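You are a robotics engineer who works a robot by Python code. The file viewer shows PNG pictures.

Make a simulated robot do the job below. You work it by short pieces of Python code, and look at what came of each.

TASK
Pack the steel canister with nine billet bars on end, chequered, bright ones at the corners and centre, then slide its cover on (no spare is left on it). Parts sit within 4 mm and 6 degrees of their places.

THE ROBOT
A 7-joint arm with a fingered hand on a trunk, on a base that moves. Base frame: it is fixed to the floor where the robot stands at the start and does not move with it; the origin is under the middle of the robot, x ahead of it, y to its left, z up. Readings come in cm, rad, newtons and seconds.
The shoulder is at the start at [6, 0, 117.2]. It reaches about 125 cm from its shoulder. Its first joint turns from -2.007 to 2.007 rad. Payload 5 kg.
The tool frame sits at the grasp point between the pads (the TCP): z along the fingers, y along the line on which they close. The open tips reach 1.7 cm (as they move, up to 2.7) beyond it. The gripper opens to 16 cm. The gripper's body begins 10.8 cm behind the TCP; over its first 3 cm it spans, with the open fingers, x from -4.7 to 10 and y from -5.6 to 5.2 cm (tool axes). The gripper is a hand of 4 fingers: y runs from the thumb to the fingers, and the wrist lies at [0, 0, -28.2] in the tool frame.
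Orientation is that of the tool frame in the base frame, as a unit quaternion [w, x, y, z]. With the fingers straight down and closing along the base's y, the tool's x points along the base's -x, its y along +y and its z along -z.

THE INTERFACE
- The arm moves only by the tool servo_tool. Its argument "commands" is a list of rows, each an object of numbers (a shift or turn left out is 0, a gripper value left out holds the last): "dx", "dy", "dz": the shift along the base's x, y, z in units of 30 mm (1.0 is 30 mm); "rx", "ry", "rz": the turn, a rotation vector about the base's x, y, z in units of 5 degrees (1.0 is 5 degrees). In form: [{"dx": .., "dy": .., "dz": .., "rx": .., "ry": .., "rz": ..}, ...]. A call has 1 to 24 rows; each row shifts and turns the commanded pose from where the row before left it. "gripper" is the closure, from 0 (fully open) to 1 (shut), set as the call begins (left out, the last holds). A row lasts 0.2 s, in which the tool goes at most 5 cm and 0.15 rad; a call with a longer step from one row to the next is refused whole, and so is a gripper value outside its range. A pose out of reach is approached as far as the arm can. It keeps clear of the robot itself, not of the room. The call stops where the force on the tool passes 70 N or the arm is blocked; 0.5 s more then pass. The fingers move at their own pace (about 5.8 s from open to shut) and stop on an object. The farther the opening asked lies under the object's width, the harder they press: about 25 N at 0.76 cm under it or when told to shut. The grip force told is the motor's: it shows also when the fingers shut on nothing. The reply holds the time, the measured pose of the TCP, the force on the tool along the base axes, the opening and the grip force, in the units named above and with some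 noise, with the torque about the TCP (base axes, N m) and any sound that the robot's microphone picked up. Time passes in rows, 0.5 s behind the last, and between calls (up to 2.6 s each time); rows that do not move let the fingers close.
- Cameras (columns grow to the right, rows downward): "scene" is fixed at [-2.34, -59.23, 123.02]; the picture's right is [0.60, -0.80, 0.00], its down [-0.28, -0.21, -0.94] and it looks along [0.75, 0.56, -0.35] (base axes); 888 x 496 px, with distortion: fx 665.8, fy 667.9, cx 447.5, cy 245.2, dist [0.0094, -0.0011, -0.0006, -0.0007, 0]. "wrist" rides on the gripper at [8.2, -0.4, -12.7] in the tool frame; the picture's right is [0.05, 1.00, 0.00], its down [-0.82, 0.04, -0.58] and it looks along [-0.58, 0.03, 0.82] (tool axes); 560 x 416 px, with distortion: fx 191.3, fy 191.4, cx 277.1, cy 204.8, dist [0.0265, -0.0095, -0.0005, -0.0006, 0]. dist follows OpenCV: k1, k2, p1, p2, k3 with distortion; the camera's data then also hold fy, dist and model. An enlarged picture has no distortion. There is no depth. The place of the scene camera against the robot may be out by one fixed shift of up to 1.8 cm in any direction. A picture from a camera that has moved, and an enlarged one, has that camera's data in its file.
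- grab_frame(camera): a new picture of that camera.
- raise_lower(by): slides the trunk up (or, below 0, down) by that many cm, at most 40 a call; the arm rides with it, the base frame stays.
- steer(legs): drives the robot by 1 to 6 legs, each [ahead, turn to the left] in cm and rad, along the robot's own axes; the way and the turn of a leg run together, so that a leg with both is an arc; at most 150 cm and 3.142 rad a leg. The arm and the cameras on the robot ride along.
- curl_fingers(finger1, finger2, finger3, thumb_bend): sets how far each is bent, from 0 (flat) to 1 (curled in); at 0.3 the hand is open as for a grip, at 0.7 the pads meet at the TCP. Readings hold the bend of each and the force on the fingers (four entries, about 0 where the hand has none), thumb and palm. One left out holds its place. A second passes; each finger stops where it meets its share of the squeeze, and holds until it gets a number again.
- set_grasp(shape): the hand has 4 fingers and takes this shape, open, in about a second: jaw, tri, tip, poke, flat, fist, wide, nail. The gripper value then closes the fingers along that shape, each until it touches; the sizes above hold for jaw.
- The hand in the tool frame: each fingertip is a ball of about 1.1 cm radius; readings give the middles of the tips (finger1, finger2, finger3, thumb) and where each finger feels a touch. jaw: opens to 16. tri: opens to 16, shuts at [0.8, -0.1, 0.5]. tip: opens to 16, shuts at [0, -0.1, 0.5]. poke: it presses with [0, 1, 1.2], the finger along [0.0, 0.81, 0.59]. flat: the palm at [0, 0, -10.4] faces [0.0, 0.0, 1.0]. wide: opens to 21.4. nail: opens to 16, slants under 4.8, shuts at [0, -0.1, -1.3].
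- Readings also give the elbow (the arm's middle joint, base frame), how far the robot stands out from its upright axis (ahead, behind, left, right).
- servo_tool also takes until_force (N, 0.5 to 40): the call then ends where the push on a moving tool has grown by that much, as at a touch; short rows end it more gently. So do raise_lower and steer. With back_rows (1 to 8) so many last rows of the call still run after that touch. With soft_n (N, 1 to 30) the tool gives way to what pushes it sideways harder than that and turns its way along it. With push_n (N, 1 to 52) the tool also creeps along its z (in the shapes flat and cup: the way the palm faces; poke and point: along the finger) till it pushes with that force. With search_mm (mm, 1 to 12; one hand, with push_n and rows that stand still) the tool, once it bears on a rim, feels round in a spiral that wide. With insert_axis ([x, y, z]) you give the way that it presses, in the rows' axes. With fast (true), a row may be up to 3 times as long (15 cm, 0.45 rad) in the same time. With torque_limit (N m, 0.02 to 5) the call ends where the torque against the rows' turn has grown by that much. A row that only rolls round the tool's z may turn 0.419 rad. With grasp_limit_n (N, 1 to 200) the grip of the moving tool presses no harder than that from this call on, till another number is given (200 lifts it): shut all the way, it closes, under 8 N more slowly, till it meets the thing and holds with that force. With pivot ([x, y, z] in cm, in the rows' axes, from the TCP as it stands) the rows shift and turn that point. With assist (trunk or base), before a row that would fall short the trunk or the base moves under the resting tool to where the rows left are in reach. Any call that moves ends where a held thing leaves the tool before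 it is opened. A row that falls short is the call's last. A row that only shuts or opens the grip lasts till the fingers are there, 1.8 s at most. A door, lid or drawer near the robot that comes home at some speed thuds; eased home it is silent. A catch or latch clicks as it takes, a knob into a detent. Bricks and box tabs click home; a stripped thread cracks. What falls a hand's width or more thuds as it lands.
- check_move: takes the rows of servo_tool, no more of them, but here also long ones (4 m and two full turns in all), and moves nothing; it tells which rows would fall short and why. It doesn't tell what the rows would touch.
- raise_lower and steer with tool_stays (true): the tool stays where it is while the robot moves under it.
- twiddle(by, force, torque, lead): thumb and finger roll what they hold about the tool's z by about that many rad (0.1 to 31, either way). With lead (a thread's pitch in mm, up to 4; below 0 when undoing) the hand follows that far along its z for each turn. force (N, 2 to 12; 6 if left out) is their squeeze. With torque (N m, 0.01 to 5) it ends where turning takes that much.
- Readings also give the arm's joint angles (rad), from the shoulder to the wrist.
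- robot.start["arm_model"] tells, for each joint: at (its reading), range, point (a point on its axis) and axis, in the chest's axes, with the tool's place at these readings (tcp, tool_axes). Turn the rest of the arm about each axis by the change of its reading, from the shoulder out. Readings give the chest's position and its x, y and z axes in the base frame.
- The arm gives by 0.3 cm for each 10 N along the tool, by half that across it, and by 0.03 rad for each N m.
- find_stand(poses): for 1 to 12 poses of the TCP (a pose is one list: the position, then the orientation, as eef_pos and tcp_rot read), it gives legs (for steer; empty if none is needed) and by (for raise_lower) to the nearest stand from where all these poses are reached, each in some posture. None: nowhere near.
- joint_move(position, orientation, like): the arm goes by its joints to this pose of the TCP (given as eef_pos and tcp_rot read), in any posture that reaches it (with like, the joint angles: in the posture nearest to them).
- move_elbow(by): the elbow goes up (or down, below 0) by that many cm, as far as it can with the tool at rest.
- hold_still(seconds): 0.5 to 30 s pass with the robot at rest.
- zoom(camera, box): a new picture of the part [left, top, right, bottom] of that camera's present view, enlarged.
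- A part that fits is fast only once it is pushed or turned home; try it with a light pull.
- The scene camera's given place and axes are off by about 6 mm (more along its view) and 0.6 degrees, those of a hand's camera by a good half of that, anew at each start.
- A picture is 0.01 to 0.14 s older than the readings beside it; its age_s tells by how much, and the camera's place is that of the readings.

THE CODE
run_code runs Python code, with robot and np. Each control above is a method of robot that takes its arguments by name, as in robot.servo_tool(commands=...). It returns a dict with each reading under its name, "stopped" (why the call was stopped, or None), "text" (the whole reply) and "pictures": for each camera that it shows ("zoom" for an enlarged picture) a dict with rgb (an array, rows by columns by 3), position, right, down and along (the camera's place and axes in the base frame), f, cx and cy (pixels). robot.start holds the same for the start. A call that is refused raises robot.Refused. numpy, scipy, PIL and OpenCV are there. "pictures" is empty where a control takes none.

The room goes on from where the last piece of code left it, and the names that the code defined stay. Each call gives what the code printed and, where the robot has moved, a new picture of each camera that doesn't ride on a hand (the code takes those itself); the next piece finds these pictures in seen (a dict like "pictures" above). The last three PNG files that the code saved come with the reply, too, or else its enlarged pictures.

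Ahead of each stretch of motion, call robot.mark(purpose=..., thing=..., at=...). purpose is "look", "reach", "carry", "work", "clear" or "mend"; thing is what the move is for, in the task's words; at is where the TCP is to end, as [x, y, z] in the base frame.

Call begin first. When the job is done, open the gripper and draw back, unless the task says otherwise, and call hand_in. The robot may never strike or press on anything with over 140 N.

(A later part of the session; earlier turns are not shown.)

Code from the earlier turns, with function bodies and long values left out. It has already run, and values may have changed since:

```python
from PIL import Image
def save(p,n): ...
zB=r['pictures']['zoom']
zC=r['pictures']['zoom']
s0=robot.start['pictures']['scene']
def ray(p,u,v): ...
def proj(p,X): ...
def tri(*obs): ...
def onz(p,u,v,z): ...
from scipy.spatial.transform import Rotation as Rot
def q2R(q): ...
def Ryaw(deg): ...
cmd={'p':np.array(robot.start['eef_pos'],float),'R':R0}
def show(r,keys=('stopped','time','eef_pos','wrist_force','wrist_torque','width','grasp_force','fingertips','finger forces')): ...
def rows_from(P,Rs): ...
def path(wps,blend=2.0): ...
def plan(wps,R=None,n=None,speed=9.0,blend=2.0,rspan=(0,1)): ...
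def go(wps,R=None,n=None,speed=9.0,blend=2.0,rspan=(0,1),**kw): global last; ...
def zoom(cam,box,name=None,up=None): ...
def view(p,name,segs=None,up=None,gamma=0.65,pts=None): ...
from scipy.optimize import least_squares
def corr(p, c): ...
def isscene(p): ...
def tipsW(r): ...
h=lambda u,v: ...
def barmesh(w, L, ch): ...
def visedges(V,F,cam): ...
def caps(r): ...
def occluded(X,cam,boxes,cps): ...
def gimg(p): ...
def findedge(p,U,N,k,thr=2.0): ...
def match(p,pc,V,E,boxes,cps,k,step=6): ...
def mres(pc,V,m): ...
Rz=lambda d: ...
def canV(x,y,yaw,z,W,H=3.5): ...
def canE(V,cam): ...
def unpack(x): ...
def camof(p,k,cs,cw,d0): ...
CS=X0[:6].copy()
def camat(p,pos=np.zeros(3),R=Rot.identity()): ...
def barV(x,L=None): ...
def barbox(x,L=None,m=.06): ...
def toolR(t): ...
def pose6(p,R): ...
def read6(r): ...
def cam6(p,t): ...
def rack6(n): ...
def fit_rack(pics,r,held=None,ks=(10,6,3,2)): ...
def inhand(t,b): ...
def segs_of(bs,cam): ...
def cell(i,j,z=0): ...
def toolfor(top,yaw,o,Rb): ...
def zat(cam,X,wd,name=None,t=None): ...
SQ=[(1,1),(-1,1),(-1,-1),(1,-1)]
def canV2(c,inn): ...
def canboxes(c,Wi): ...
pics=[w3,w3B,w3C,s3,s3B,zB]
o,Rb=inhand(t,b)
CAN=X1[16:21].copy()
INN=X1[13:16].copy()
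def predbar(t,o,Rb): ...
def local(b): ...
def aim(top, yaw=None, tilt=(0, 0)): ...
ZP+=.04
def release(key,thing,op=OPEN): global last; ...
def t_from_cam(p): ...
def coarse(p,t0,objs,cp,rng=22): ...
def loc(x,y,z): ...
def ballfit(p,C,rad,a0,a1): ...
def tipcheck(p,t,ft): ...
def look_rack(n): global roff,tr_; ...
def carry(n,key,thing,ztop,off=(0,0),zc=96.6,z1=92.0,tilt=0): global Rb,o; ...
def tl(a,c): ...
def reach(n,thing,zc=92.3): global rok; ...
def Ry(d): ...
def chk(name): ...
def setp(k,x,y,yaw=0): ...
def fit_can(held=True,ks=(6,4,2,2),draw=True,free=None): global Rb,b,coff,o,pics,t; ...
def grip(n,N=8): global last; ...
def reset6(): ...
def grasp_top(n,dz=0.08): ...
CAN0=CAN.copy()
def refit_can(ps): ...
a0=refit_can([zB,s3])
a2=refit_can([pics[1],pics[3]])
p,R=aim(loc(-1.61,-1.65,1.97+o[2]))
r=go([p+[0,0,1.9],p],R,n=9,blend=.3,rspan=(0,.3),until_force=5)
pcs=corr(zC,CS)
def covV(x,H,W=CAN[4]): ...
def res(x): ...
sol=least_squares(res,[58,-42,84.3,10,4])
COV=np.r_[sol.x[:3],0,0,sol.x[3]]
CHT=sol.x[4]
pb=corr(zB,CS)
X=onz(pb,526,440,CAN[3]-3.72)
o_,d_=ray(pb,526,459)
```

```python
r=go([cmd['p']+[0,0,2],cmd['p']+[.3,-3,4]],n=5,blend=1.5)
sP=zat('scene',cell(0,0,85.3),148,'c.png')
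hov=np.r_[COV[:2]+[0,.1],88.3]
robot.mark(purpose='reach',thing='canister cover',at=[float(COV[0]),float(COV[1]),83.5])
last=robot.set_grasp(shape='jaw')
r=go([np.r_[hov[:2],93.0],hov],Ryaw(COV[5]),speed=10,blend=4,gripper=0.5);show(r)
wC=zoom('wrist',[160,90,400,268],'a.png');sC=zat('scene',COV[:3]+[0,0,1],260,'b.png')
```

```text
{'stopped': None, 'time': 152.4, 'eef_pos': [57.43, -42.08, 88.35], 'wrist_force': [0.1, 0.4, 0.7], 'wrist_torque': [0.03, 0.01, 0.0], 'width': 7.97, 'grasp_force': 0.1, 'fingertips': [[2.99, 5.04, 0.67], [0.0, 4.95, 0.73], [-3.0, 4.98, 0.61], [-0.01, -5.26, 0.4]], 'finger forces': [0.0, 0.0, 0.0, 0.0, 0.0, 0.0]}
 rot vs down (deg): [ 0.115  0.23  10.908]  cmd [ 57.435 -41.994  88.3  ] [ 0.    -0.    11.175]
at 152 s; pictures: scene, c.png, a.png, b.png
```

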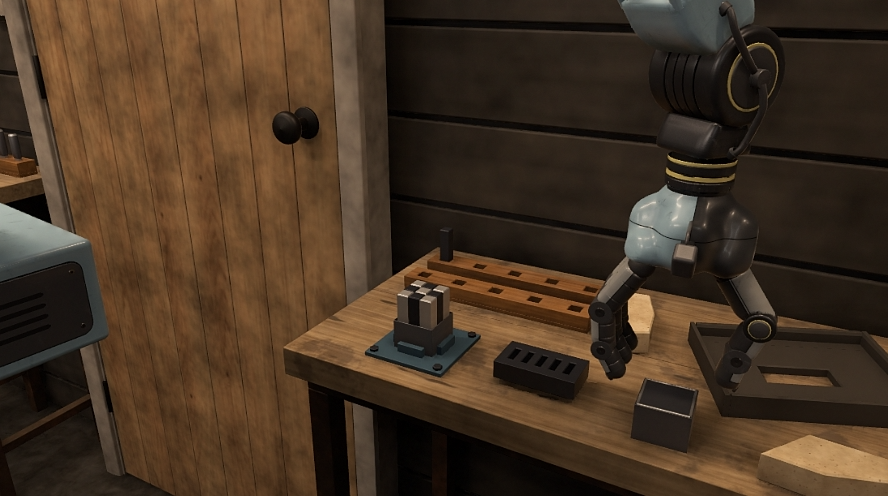

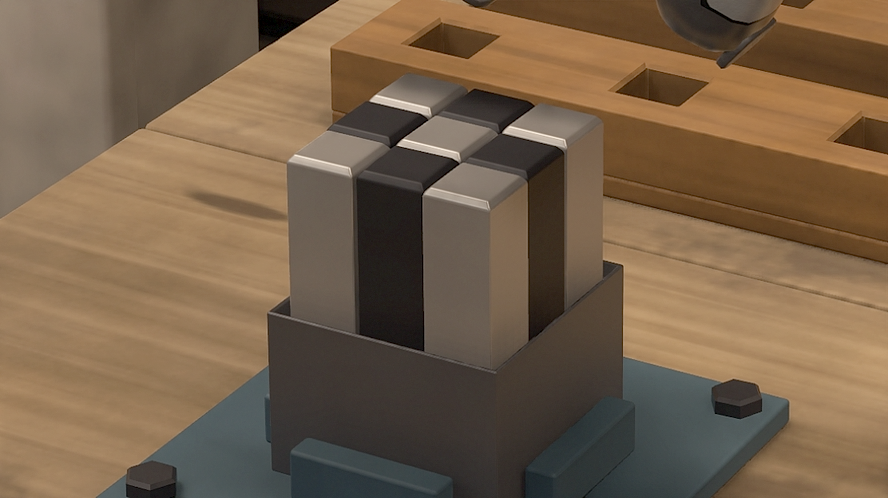

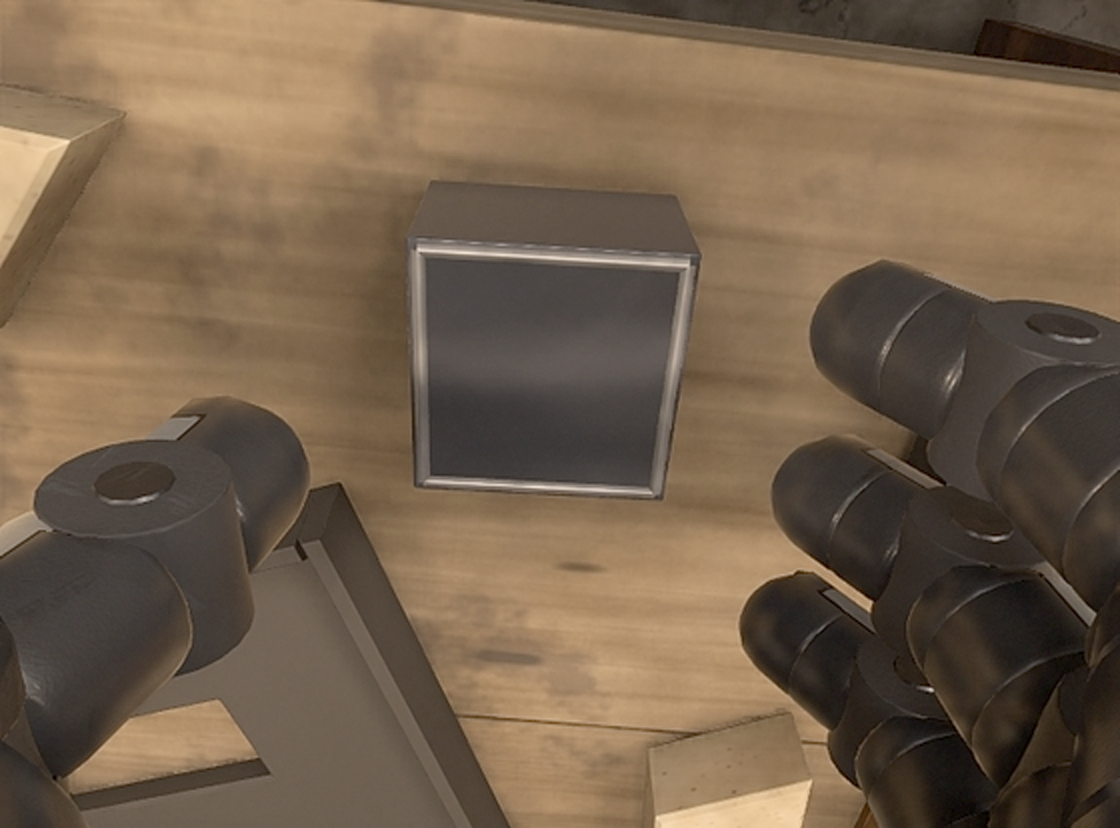

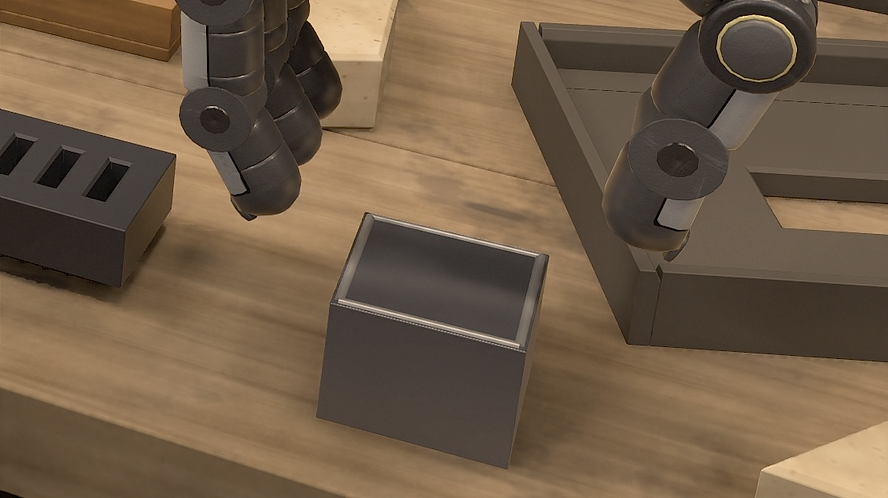

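```python
t0=read6(last);t0[:3]=cmd['p']+[0,-.05,.08]
def res(x):
    V=covV(np.r_[x[:3],0,0,x[3]],CHT);return (proj(cam6(wC,t0),V[[0,1,2,3,5,6]])-[h(663,499),h(700,254),h(407,237),h(414,487),h(678,195),h(431,181)]).ravel()
sol=least_squares(res,[*COV[:3],COV[5]]);print(sol.x,sol.fun.round(1),COV)
cx=sol.x;want=np.r_[cx[:2],cx[2]-1.1];d=want-t0[:3];print(d,cx[3]-t0[5])
if max(abs(d[:2]))<.5:
    r=go([cmd['p']+d],Rz(cx[3]-t0[5])*cmd['R'],n=7,gripper=0.56);show(r)
    last=robot.servo_tool(commands=[{}],gripper=1.0,grasp_limit_n=14);show(last);print(last.get('touch'))
    wC2=zoom('wrist',[160,110,400,288],'a.png');sC2=zat('scene',COV[:3]-[0,0,1],240,'b.png')
```

```text
[ 57.234 -42.066  84.077  11.125] [-0.2  0.2  0.6 -0.2 -0.  -0.3  0.5  0.  -0.8  0.4 -0.2 -0. ] [ 57.435 -42.094  84.095   0.      0.     11.175]
[-0.2   -0.021 -5.403] 0.21761146835086542
{'stopped': None, 'time': 154.1, 'eef_pos': [57.2, -41.97, 82.96], 'wrist_force': [0.1, 0.4, 0.4], 'wrist_torque': [0.0, 0.02, -0.02], 'width': 7.03, 'grasp_force': 0.2, 'fingertips': [[2.99, 4.62, 0.65], [0.01, 4.66, 0.59], [-3.07, 4.6, 0.64], [0.04, -4.76, 0.48]], 'finger forces': [0.0, 0.1, 0.0, 0.0, 0.0, 0.0]}
 rot vs down (deg): [ 0.115  0.23  11.478]  cmd [ 57.234 -42.016  82.897] [ 0.    -0.    11.392]
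{'stopped': None, 'time': 155.9, 'eef_pos': [57.18, -42.0, 82.93], 'wrist_force': [-0.3, -0.3, 0.0], 'wrist_torque': [0.04, -0.01, 0.01], 'width': 5.08, 'grasp_force': 14.2, 'fingertips': [[3.06, 3.42, 0.73], [0.1, 3.47, 0.57], [-2.95, 3.54, 0.53], [0.01, -3.84, 0.36]], 'finger forces': [4.1, 4.5, 3.8, 0.0, 12.6, 0.0]}
 rot vs down (deg): [ 0.115  0.23  11.592]  cmd [ 57.234 -42.016  82.897] [ 0.    -0.    11.392]
[[2.69, 2.7, 0.54], [0.05, 2.71, 0.59], [-2.79, 2.76, 0.59], [0.01, -2.9, 0.42]]
at 156 s; pictures: scene, a.png, b.png
```

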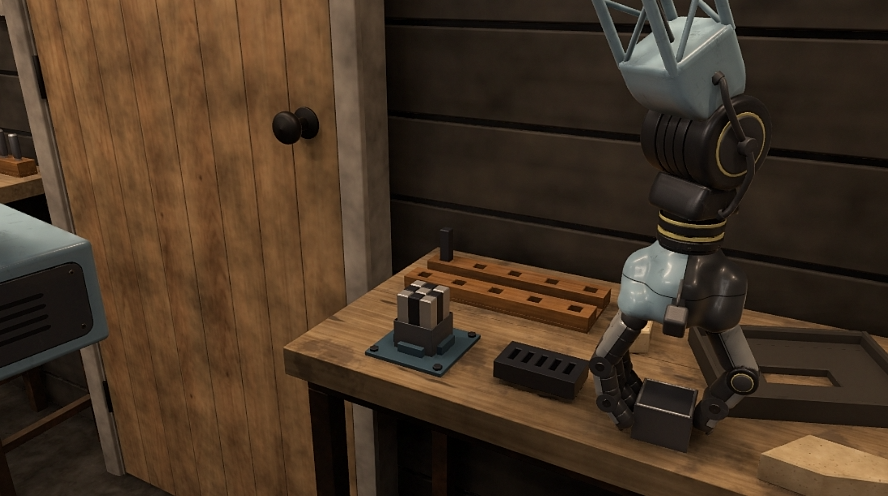

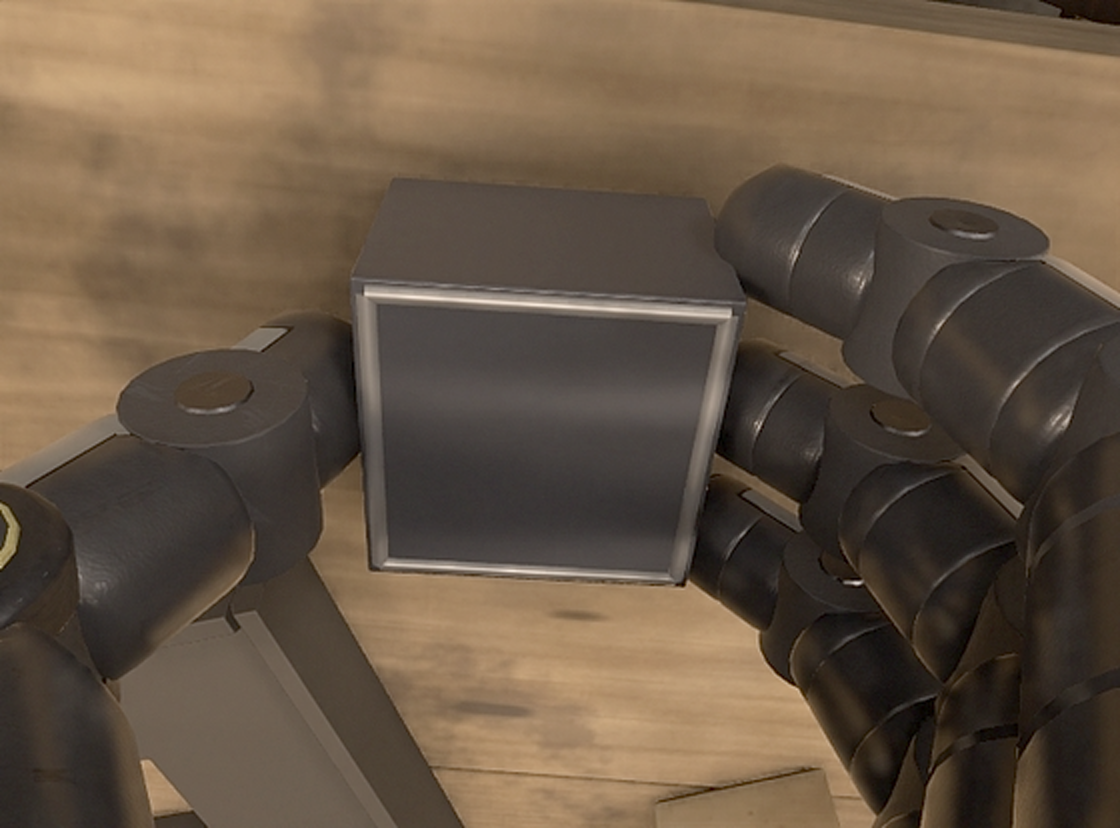

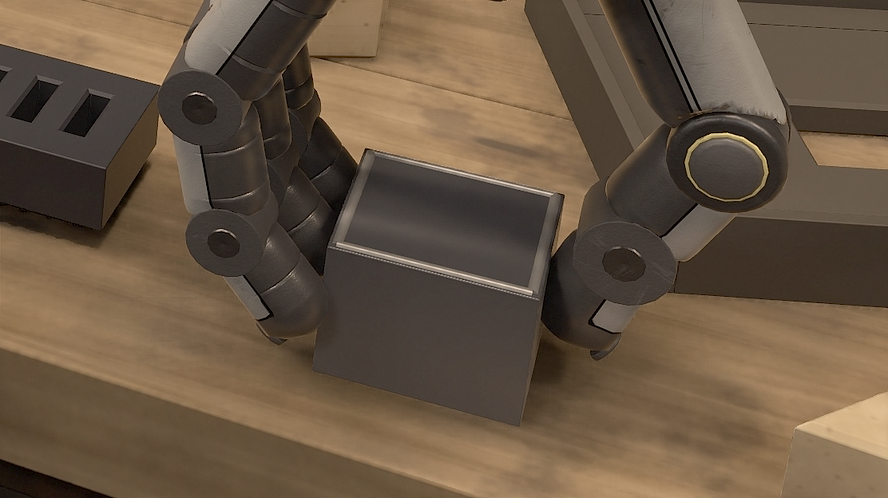

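```python
robot.mark(purpose='carry',thing='canister cover',at=[float(CAN[0]),float(CAN[1]),87.4])
p=np.r_[CAN[:2]+[-.05,.2],91.9]
r=go([np.r_[cmd['p'][:2],90.5],np.r_[p[:2]+[.4,-9],92.8],np.r_[p[:2],92.8],p],Ryaw(CAN[2]),speed=9,blend=4,rspan=(.2,.9));show(r)
wC3=zoom('wrist',[170,85,390,248],'a.png');sC3=zat('scene',cell(0,0,87.3),220,'b.png')
```

```text
{'stopped': None, 'time': 161.0, 'eef_pos': [55.88, -10.96, 91.92], 'wrist_force': [0.1, -0.3, -2.8], 'wrist_torque': [0.01, 0.01, 0.0], 'width': 5.07, 'grasp_force': 14.0, 'fingertips': [[2.99, 3.51, 0.58], [0.1, 3.47, 0.57], [-3.0, 3.5, 0.77], [0.01, -3.84, 0.36]], 'finger forces': [4.8, 4.2, 3.8, 0.1, 12.8, 0.0]}
 rot vs down (deg): [0.344 0.    8.833]  cmd [ 55.867 -11.021  91.9  ] [-0.    -0.     8.789]
at 161 s; pictures: scene, a.png, b.png
```

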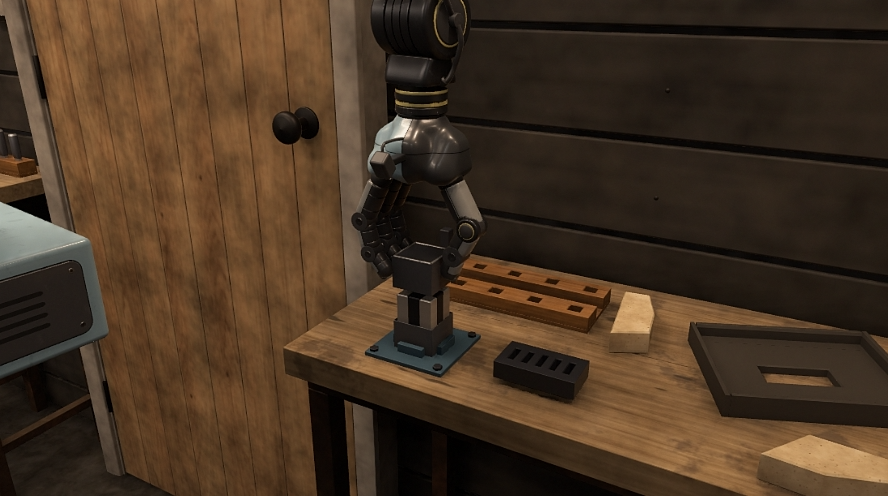

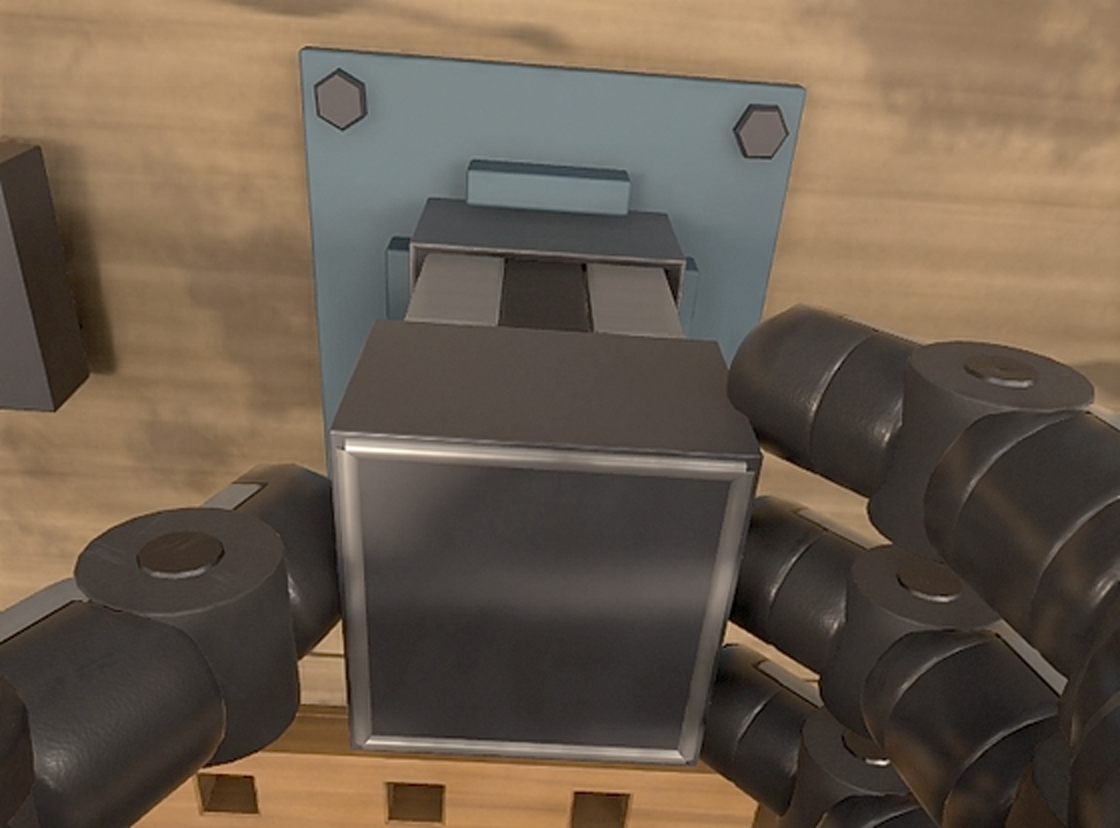

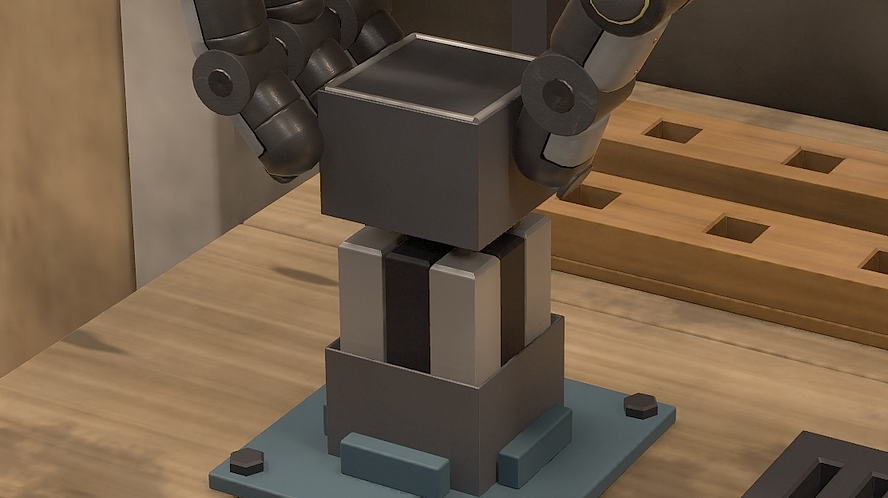

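```python
tc=pose6(cmd['p'],cmd['R']);t0=np.r_[tc[:3]+[0,-.15,.07],read6(last)[3:]];Vc=canV2(CAN,INN);Vb=canV(*CAN,H=3.72)
def res(x):
    V=covV(x[6:12],CHT);pw=cam6(wC3,x[:6]);ps=corr(sC3,CS)
    return np.concatenate([(proj(pw,V[[0,1,2,3,5,6]])-[h(697,765),h(762,456),h(331,432),h(352,751),h(717,341),h(375,321)]).ravel(),
      (proj(pw,Vb[[1,2,5,6]])-[h(686,259),h(410,242),h(667,213),h(427,198)]).ravel(),
      (proj(ps,V[[1,2,5,6]])-[(317,89),(478,122),(322,213),(478,251)]).ravel(),(x[:6]-t0)/.2])
sol=least_squares(res,np.r_[t0,CAN[:2],93,0,0,CAN[2]]);print(sol.fun.round(1));t=sol.x[:6];cv=sol.x[6:12]
V=covV(cv,CHT);L=lambda X:Rz(-CAN[2]).apply(X-loc(0,0,0)).round(2)
print('seen-cmd',(t-tc).round(2),'top',L(cv[:3]),'mouth',L(V[4:].mean(0)),'tilt',cv[3:5],'yaw',cv[5]-CAN[2])
print(proj(corr(sC3,CS),Vc[[1,2,3]]))
o,Rb=inhand(t,cv);print(o,Rb.as_rotvec(degrees=True))
```

```text
[ 0.  -0.1  0.6  0.2 -0.4 -0.   0.2 -0.6 -0.   0.3 -0.2 -0.1 -0.2  0.4
 -0.4  0.2 -0.2 -0.   0.3 -0.2  0.7  0.3 -0.3  0.8 -0.6 -0.   0.6 -1.3
  0.1  0.1 -0.2 -0.1 -0.1 -0.2]
seen-cmd [ 0.03 -0.14  0.04  0.32  0.01 -0.  ] top [ 0.   -0.02  5.06] mouth [-0.01 -0.04  1.02] tilt [-0.257  0.213] yaw -0.15493461904547345
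[[324.6   347.408]
 [478.93  387.838]
 [564.079 315.386]]
[ 0.018 -0.08   1.085] [-0.536  0.289 -0.155]
at 161 s; pictures: none, as the robot has not moved
```

```python
p=cmd['p']+[0,.03,-4.85]
robot.mark(purpose='work',thing='canister cover',at=list(map(float,p)))
r=go([cmd['p']+[0,.03,-.5],p],n=16,blend=.2,until_force=8);show(r);print(r['text'][:600])
wC4=zoom('wrist',[170,85,390,248],'a.png');sC4=zat('scene',cell(0,0,85),170,'b.png')
```

```text
{'stopped': None, 'time': 164.4, 'eef_pos': [55.9, -10.93, 87.38], 'wrist_force': [0.9, -0.6, 1.4], 'wrist_torque': [0.07, -0.04, 0.02], 'width': 5.07, 'grasp_force': 13.9, 'fingertips': [[2.99, 3.51, 0.58], [0.1, 3.47, 0.57], [-3.0, 3.43, 0.67], [0.01, -3.84, 0.36]], 'finger forces': [4.5, 4.3, 4.4, 0.0, 14.1, 0.0]}
 rot vs down (deg): [-0.229  0.115  8.718]  cmd [ 55.867 -10.991  87.05 ] [-0.    -0.     8.789]
time: 164.4
eef_pos: [55.9, -10.93, 87.38]
tcp_rot: [-0.001, -0.076, 0.997, -0.002]
wrist_force: [0.9, -0.6, 1.4]
wrist_torque: [0.07, -0.04, 0.02]
width: 5.07
grasp_force: 13.9
shape: jaw
bend: [0.58, 0.58, 0.58, 0.57]
finger forces: [4.5, 4.3, 4.4, 0.0, 14.1, 0.0]
fingertips: [[2.99, 3.51, 0.58], [0.1, 3.47, 0.57], [-3.0, 3.43, 0.67], [0.01, -3.84, 0.36]]
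touch: [[2.69, 2.72, 0.59], [-0.03, 2.74, 0.54], [-2.78, 2.57, 0.62], [0.0, -2.91, 0.39]]
joint angles: [0.347, 0.574, 0.155, 2.206, -0.241, 0.377, -1.717]
elbow: [35.28, -9.84, 157.11]
joints allow a turn about the tool's z of: [6.109, -2.
at 164 s; pictures: scene, a.png, b.png
```

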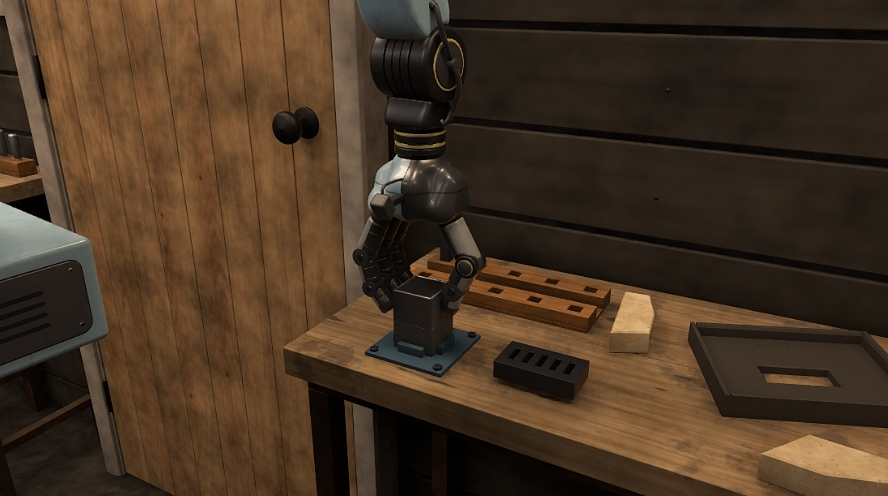

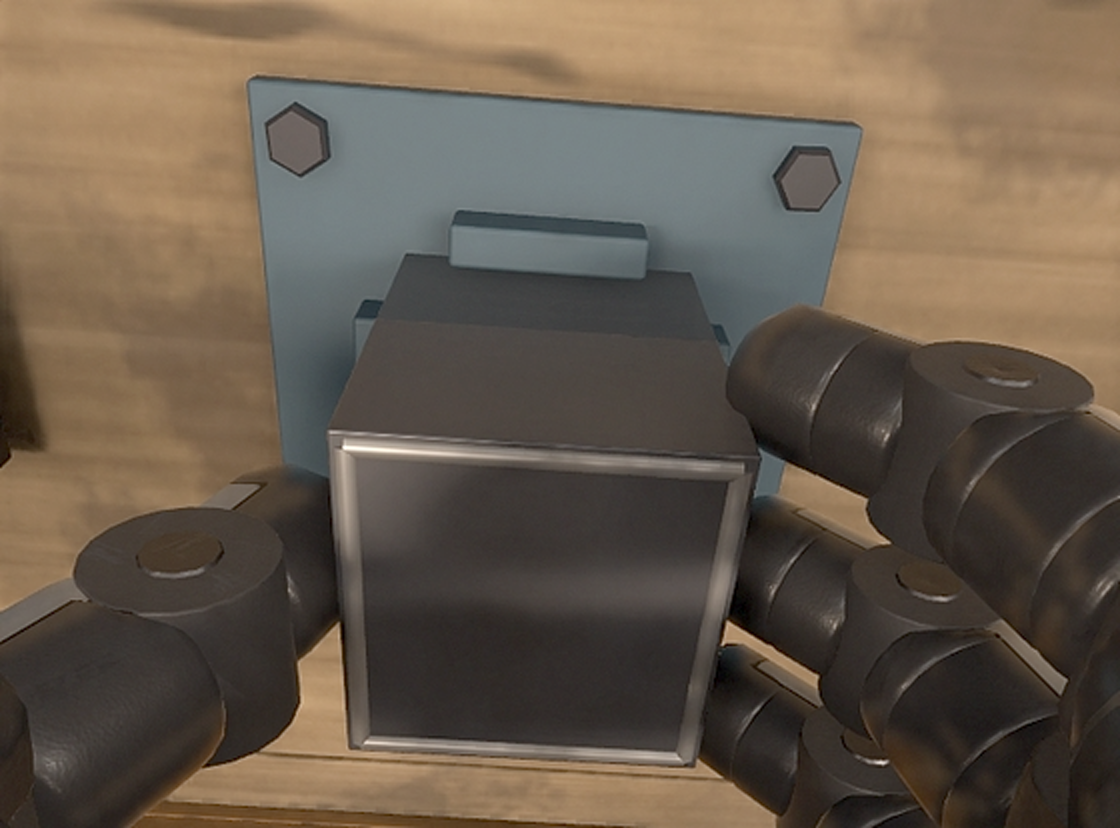

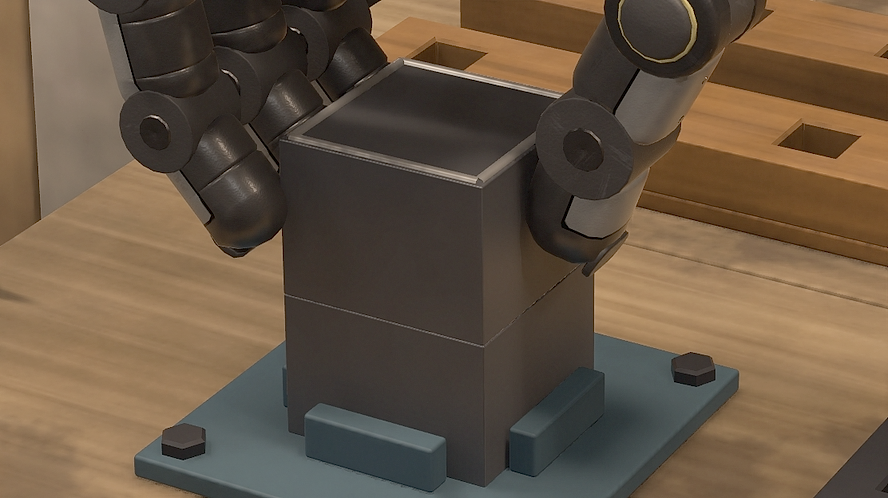

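```python
p=cmd['p']+[-4,0,17]
robot.mark(purpose='clear',thing='canister cover',at=list(map(float,p)))
last=robot.servo_tool(commands=[{}],gripper=0.5);show(last)
if last['width']>7:
    r=go([cmd['p']+[0,0,8],p],speed=8,blend=3,gripper=0.0);show(r)
sE=zat('scene',cell(0,0,85),170,'a.png')
wE=zat('wrist',cell(0,0,87),140,'b.png')
sF_=robot.grab_frame(camera='scene')['pictures']['scene']
Image.fromarray(np.vstack([s0['rgb'][200:,270:],sF_['rgb'][200:,270:]])).save('c.png')
```

```text
{'stopped': None, 'time': 166.4, 'eef_pos': [55.9, -10.92, 87.39], 'wrist_force': [0.5, -0.5, -0.4], 'wrist_torque': [-0.03, -0.02, 0.0], 'width': 7.97, 'grasp_force': 0.1, 'fingertips': [[2.98, 4.98, 0.72], [0.03, 4.94, 0.67], [-2.98, 4.97, 0.57], [-0.01, -5.3, 0.33]], 'finger forces': [0.0, 0.1, 0.0, 0.0, 0.1, 0.1]}
 rot vs down (deg): [-0.229  0.229  8.718]  cmd [ 55.867 -10.991  87.05 ] [-0.    -0.     8.789]
{'stopped': None, 'time': 169.6, 'eef_pos': [51.81, -10.99, 104.14], 'wrist_force': [-0.4, -0.7, 0.2], 'wrist_torque': [0.0, -0.01, 0.02], 'width': 16.02, 'grasp_force': 0.1, 'fingertips': [[3.01, 9.05, 0.57], [-0.03, 8.96, 0.71], [-3.04, 8.99, 0.75], [0.04, -9.31, 0.39]], 'finger forces': [0.0, 0.0, 0.0, 0.1, 0.1, 0.0]}
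 rot vs down (deg): [-0.344  0.229  8.718]  cmd [ 51.867 -10.991 104.05 ] [-0.    -0.     8.789]
at 170 s; pictures: scene, a.png, b.png, c.png
```

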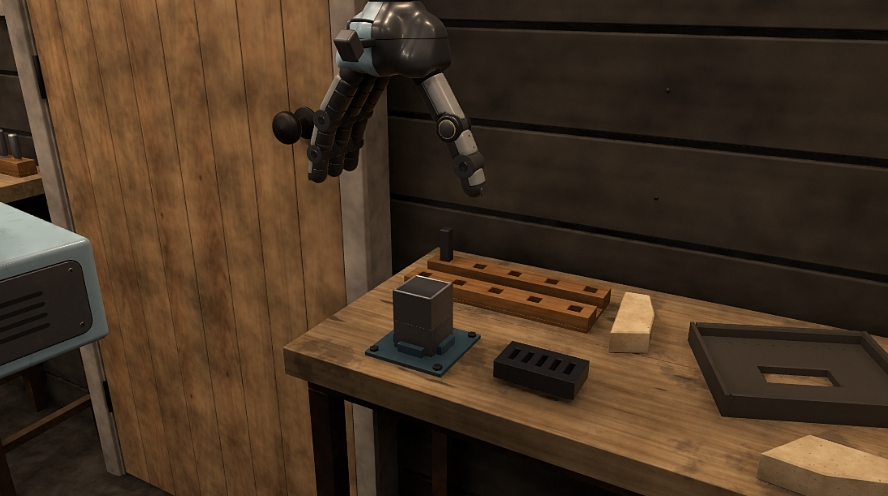

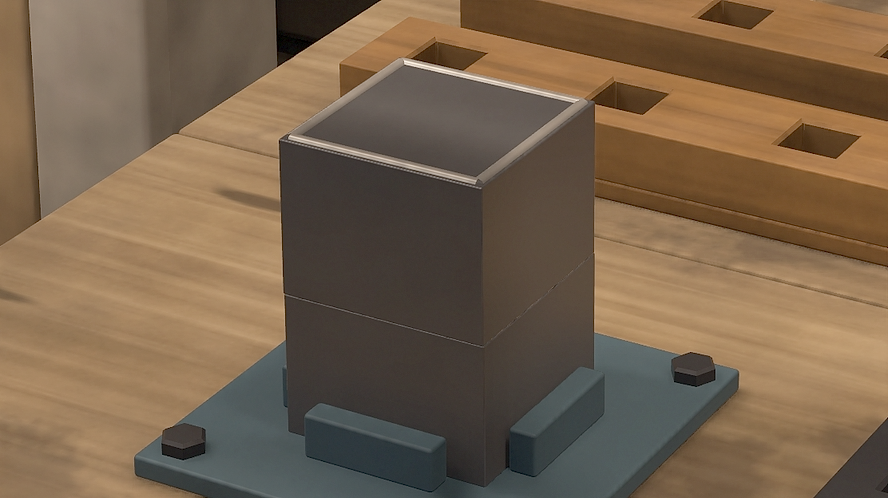

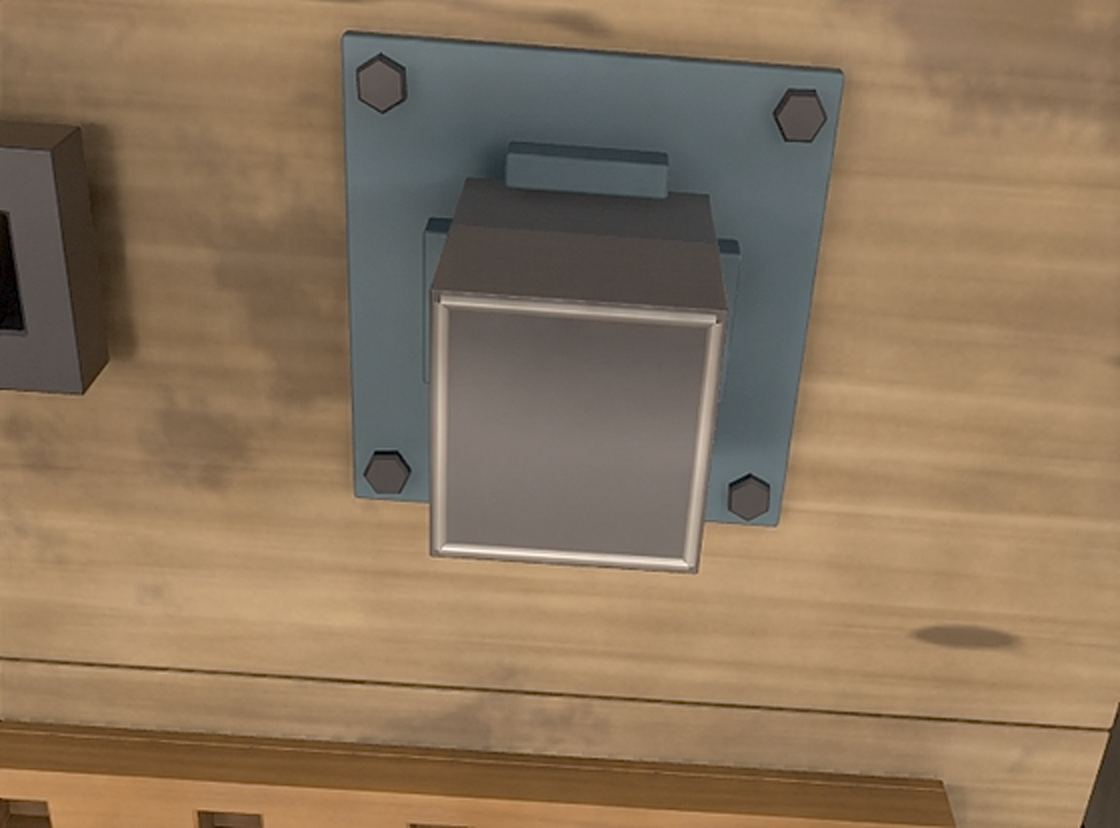

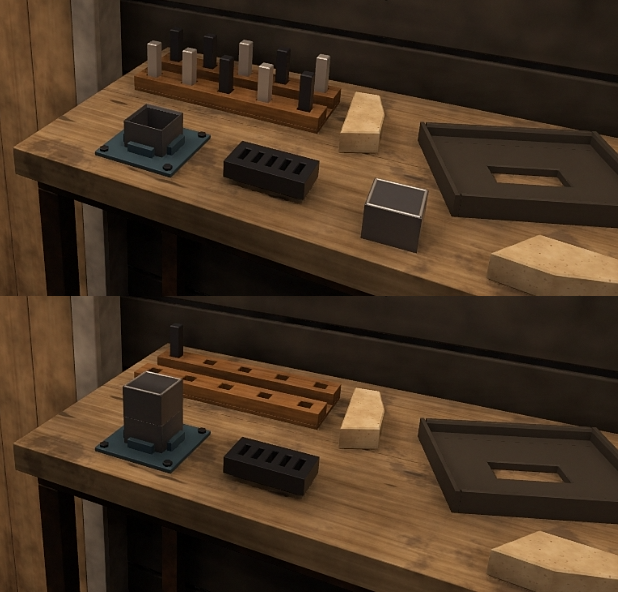

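Request:
hand_in()

```text
Handed in.
```

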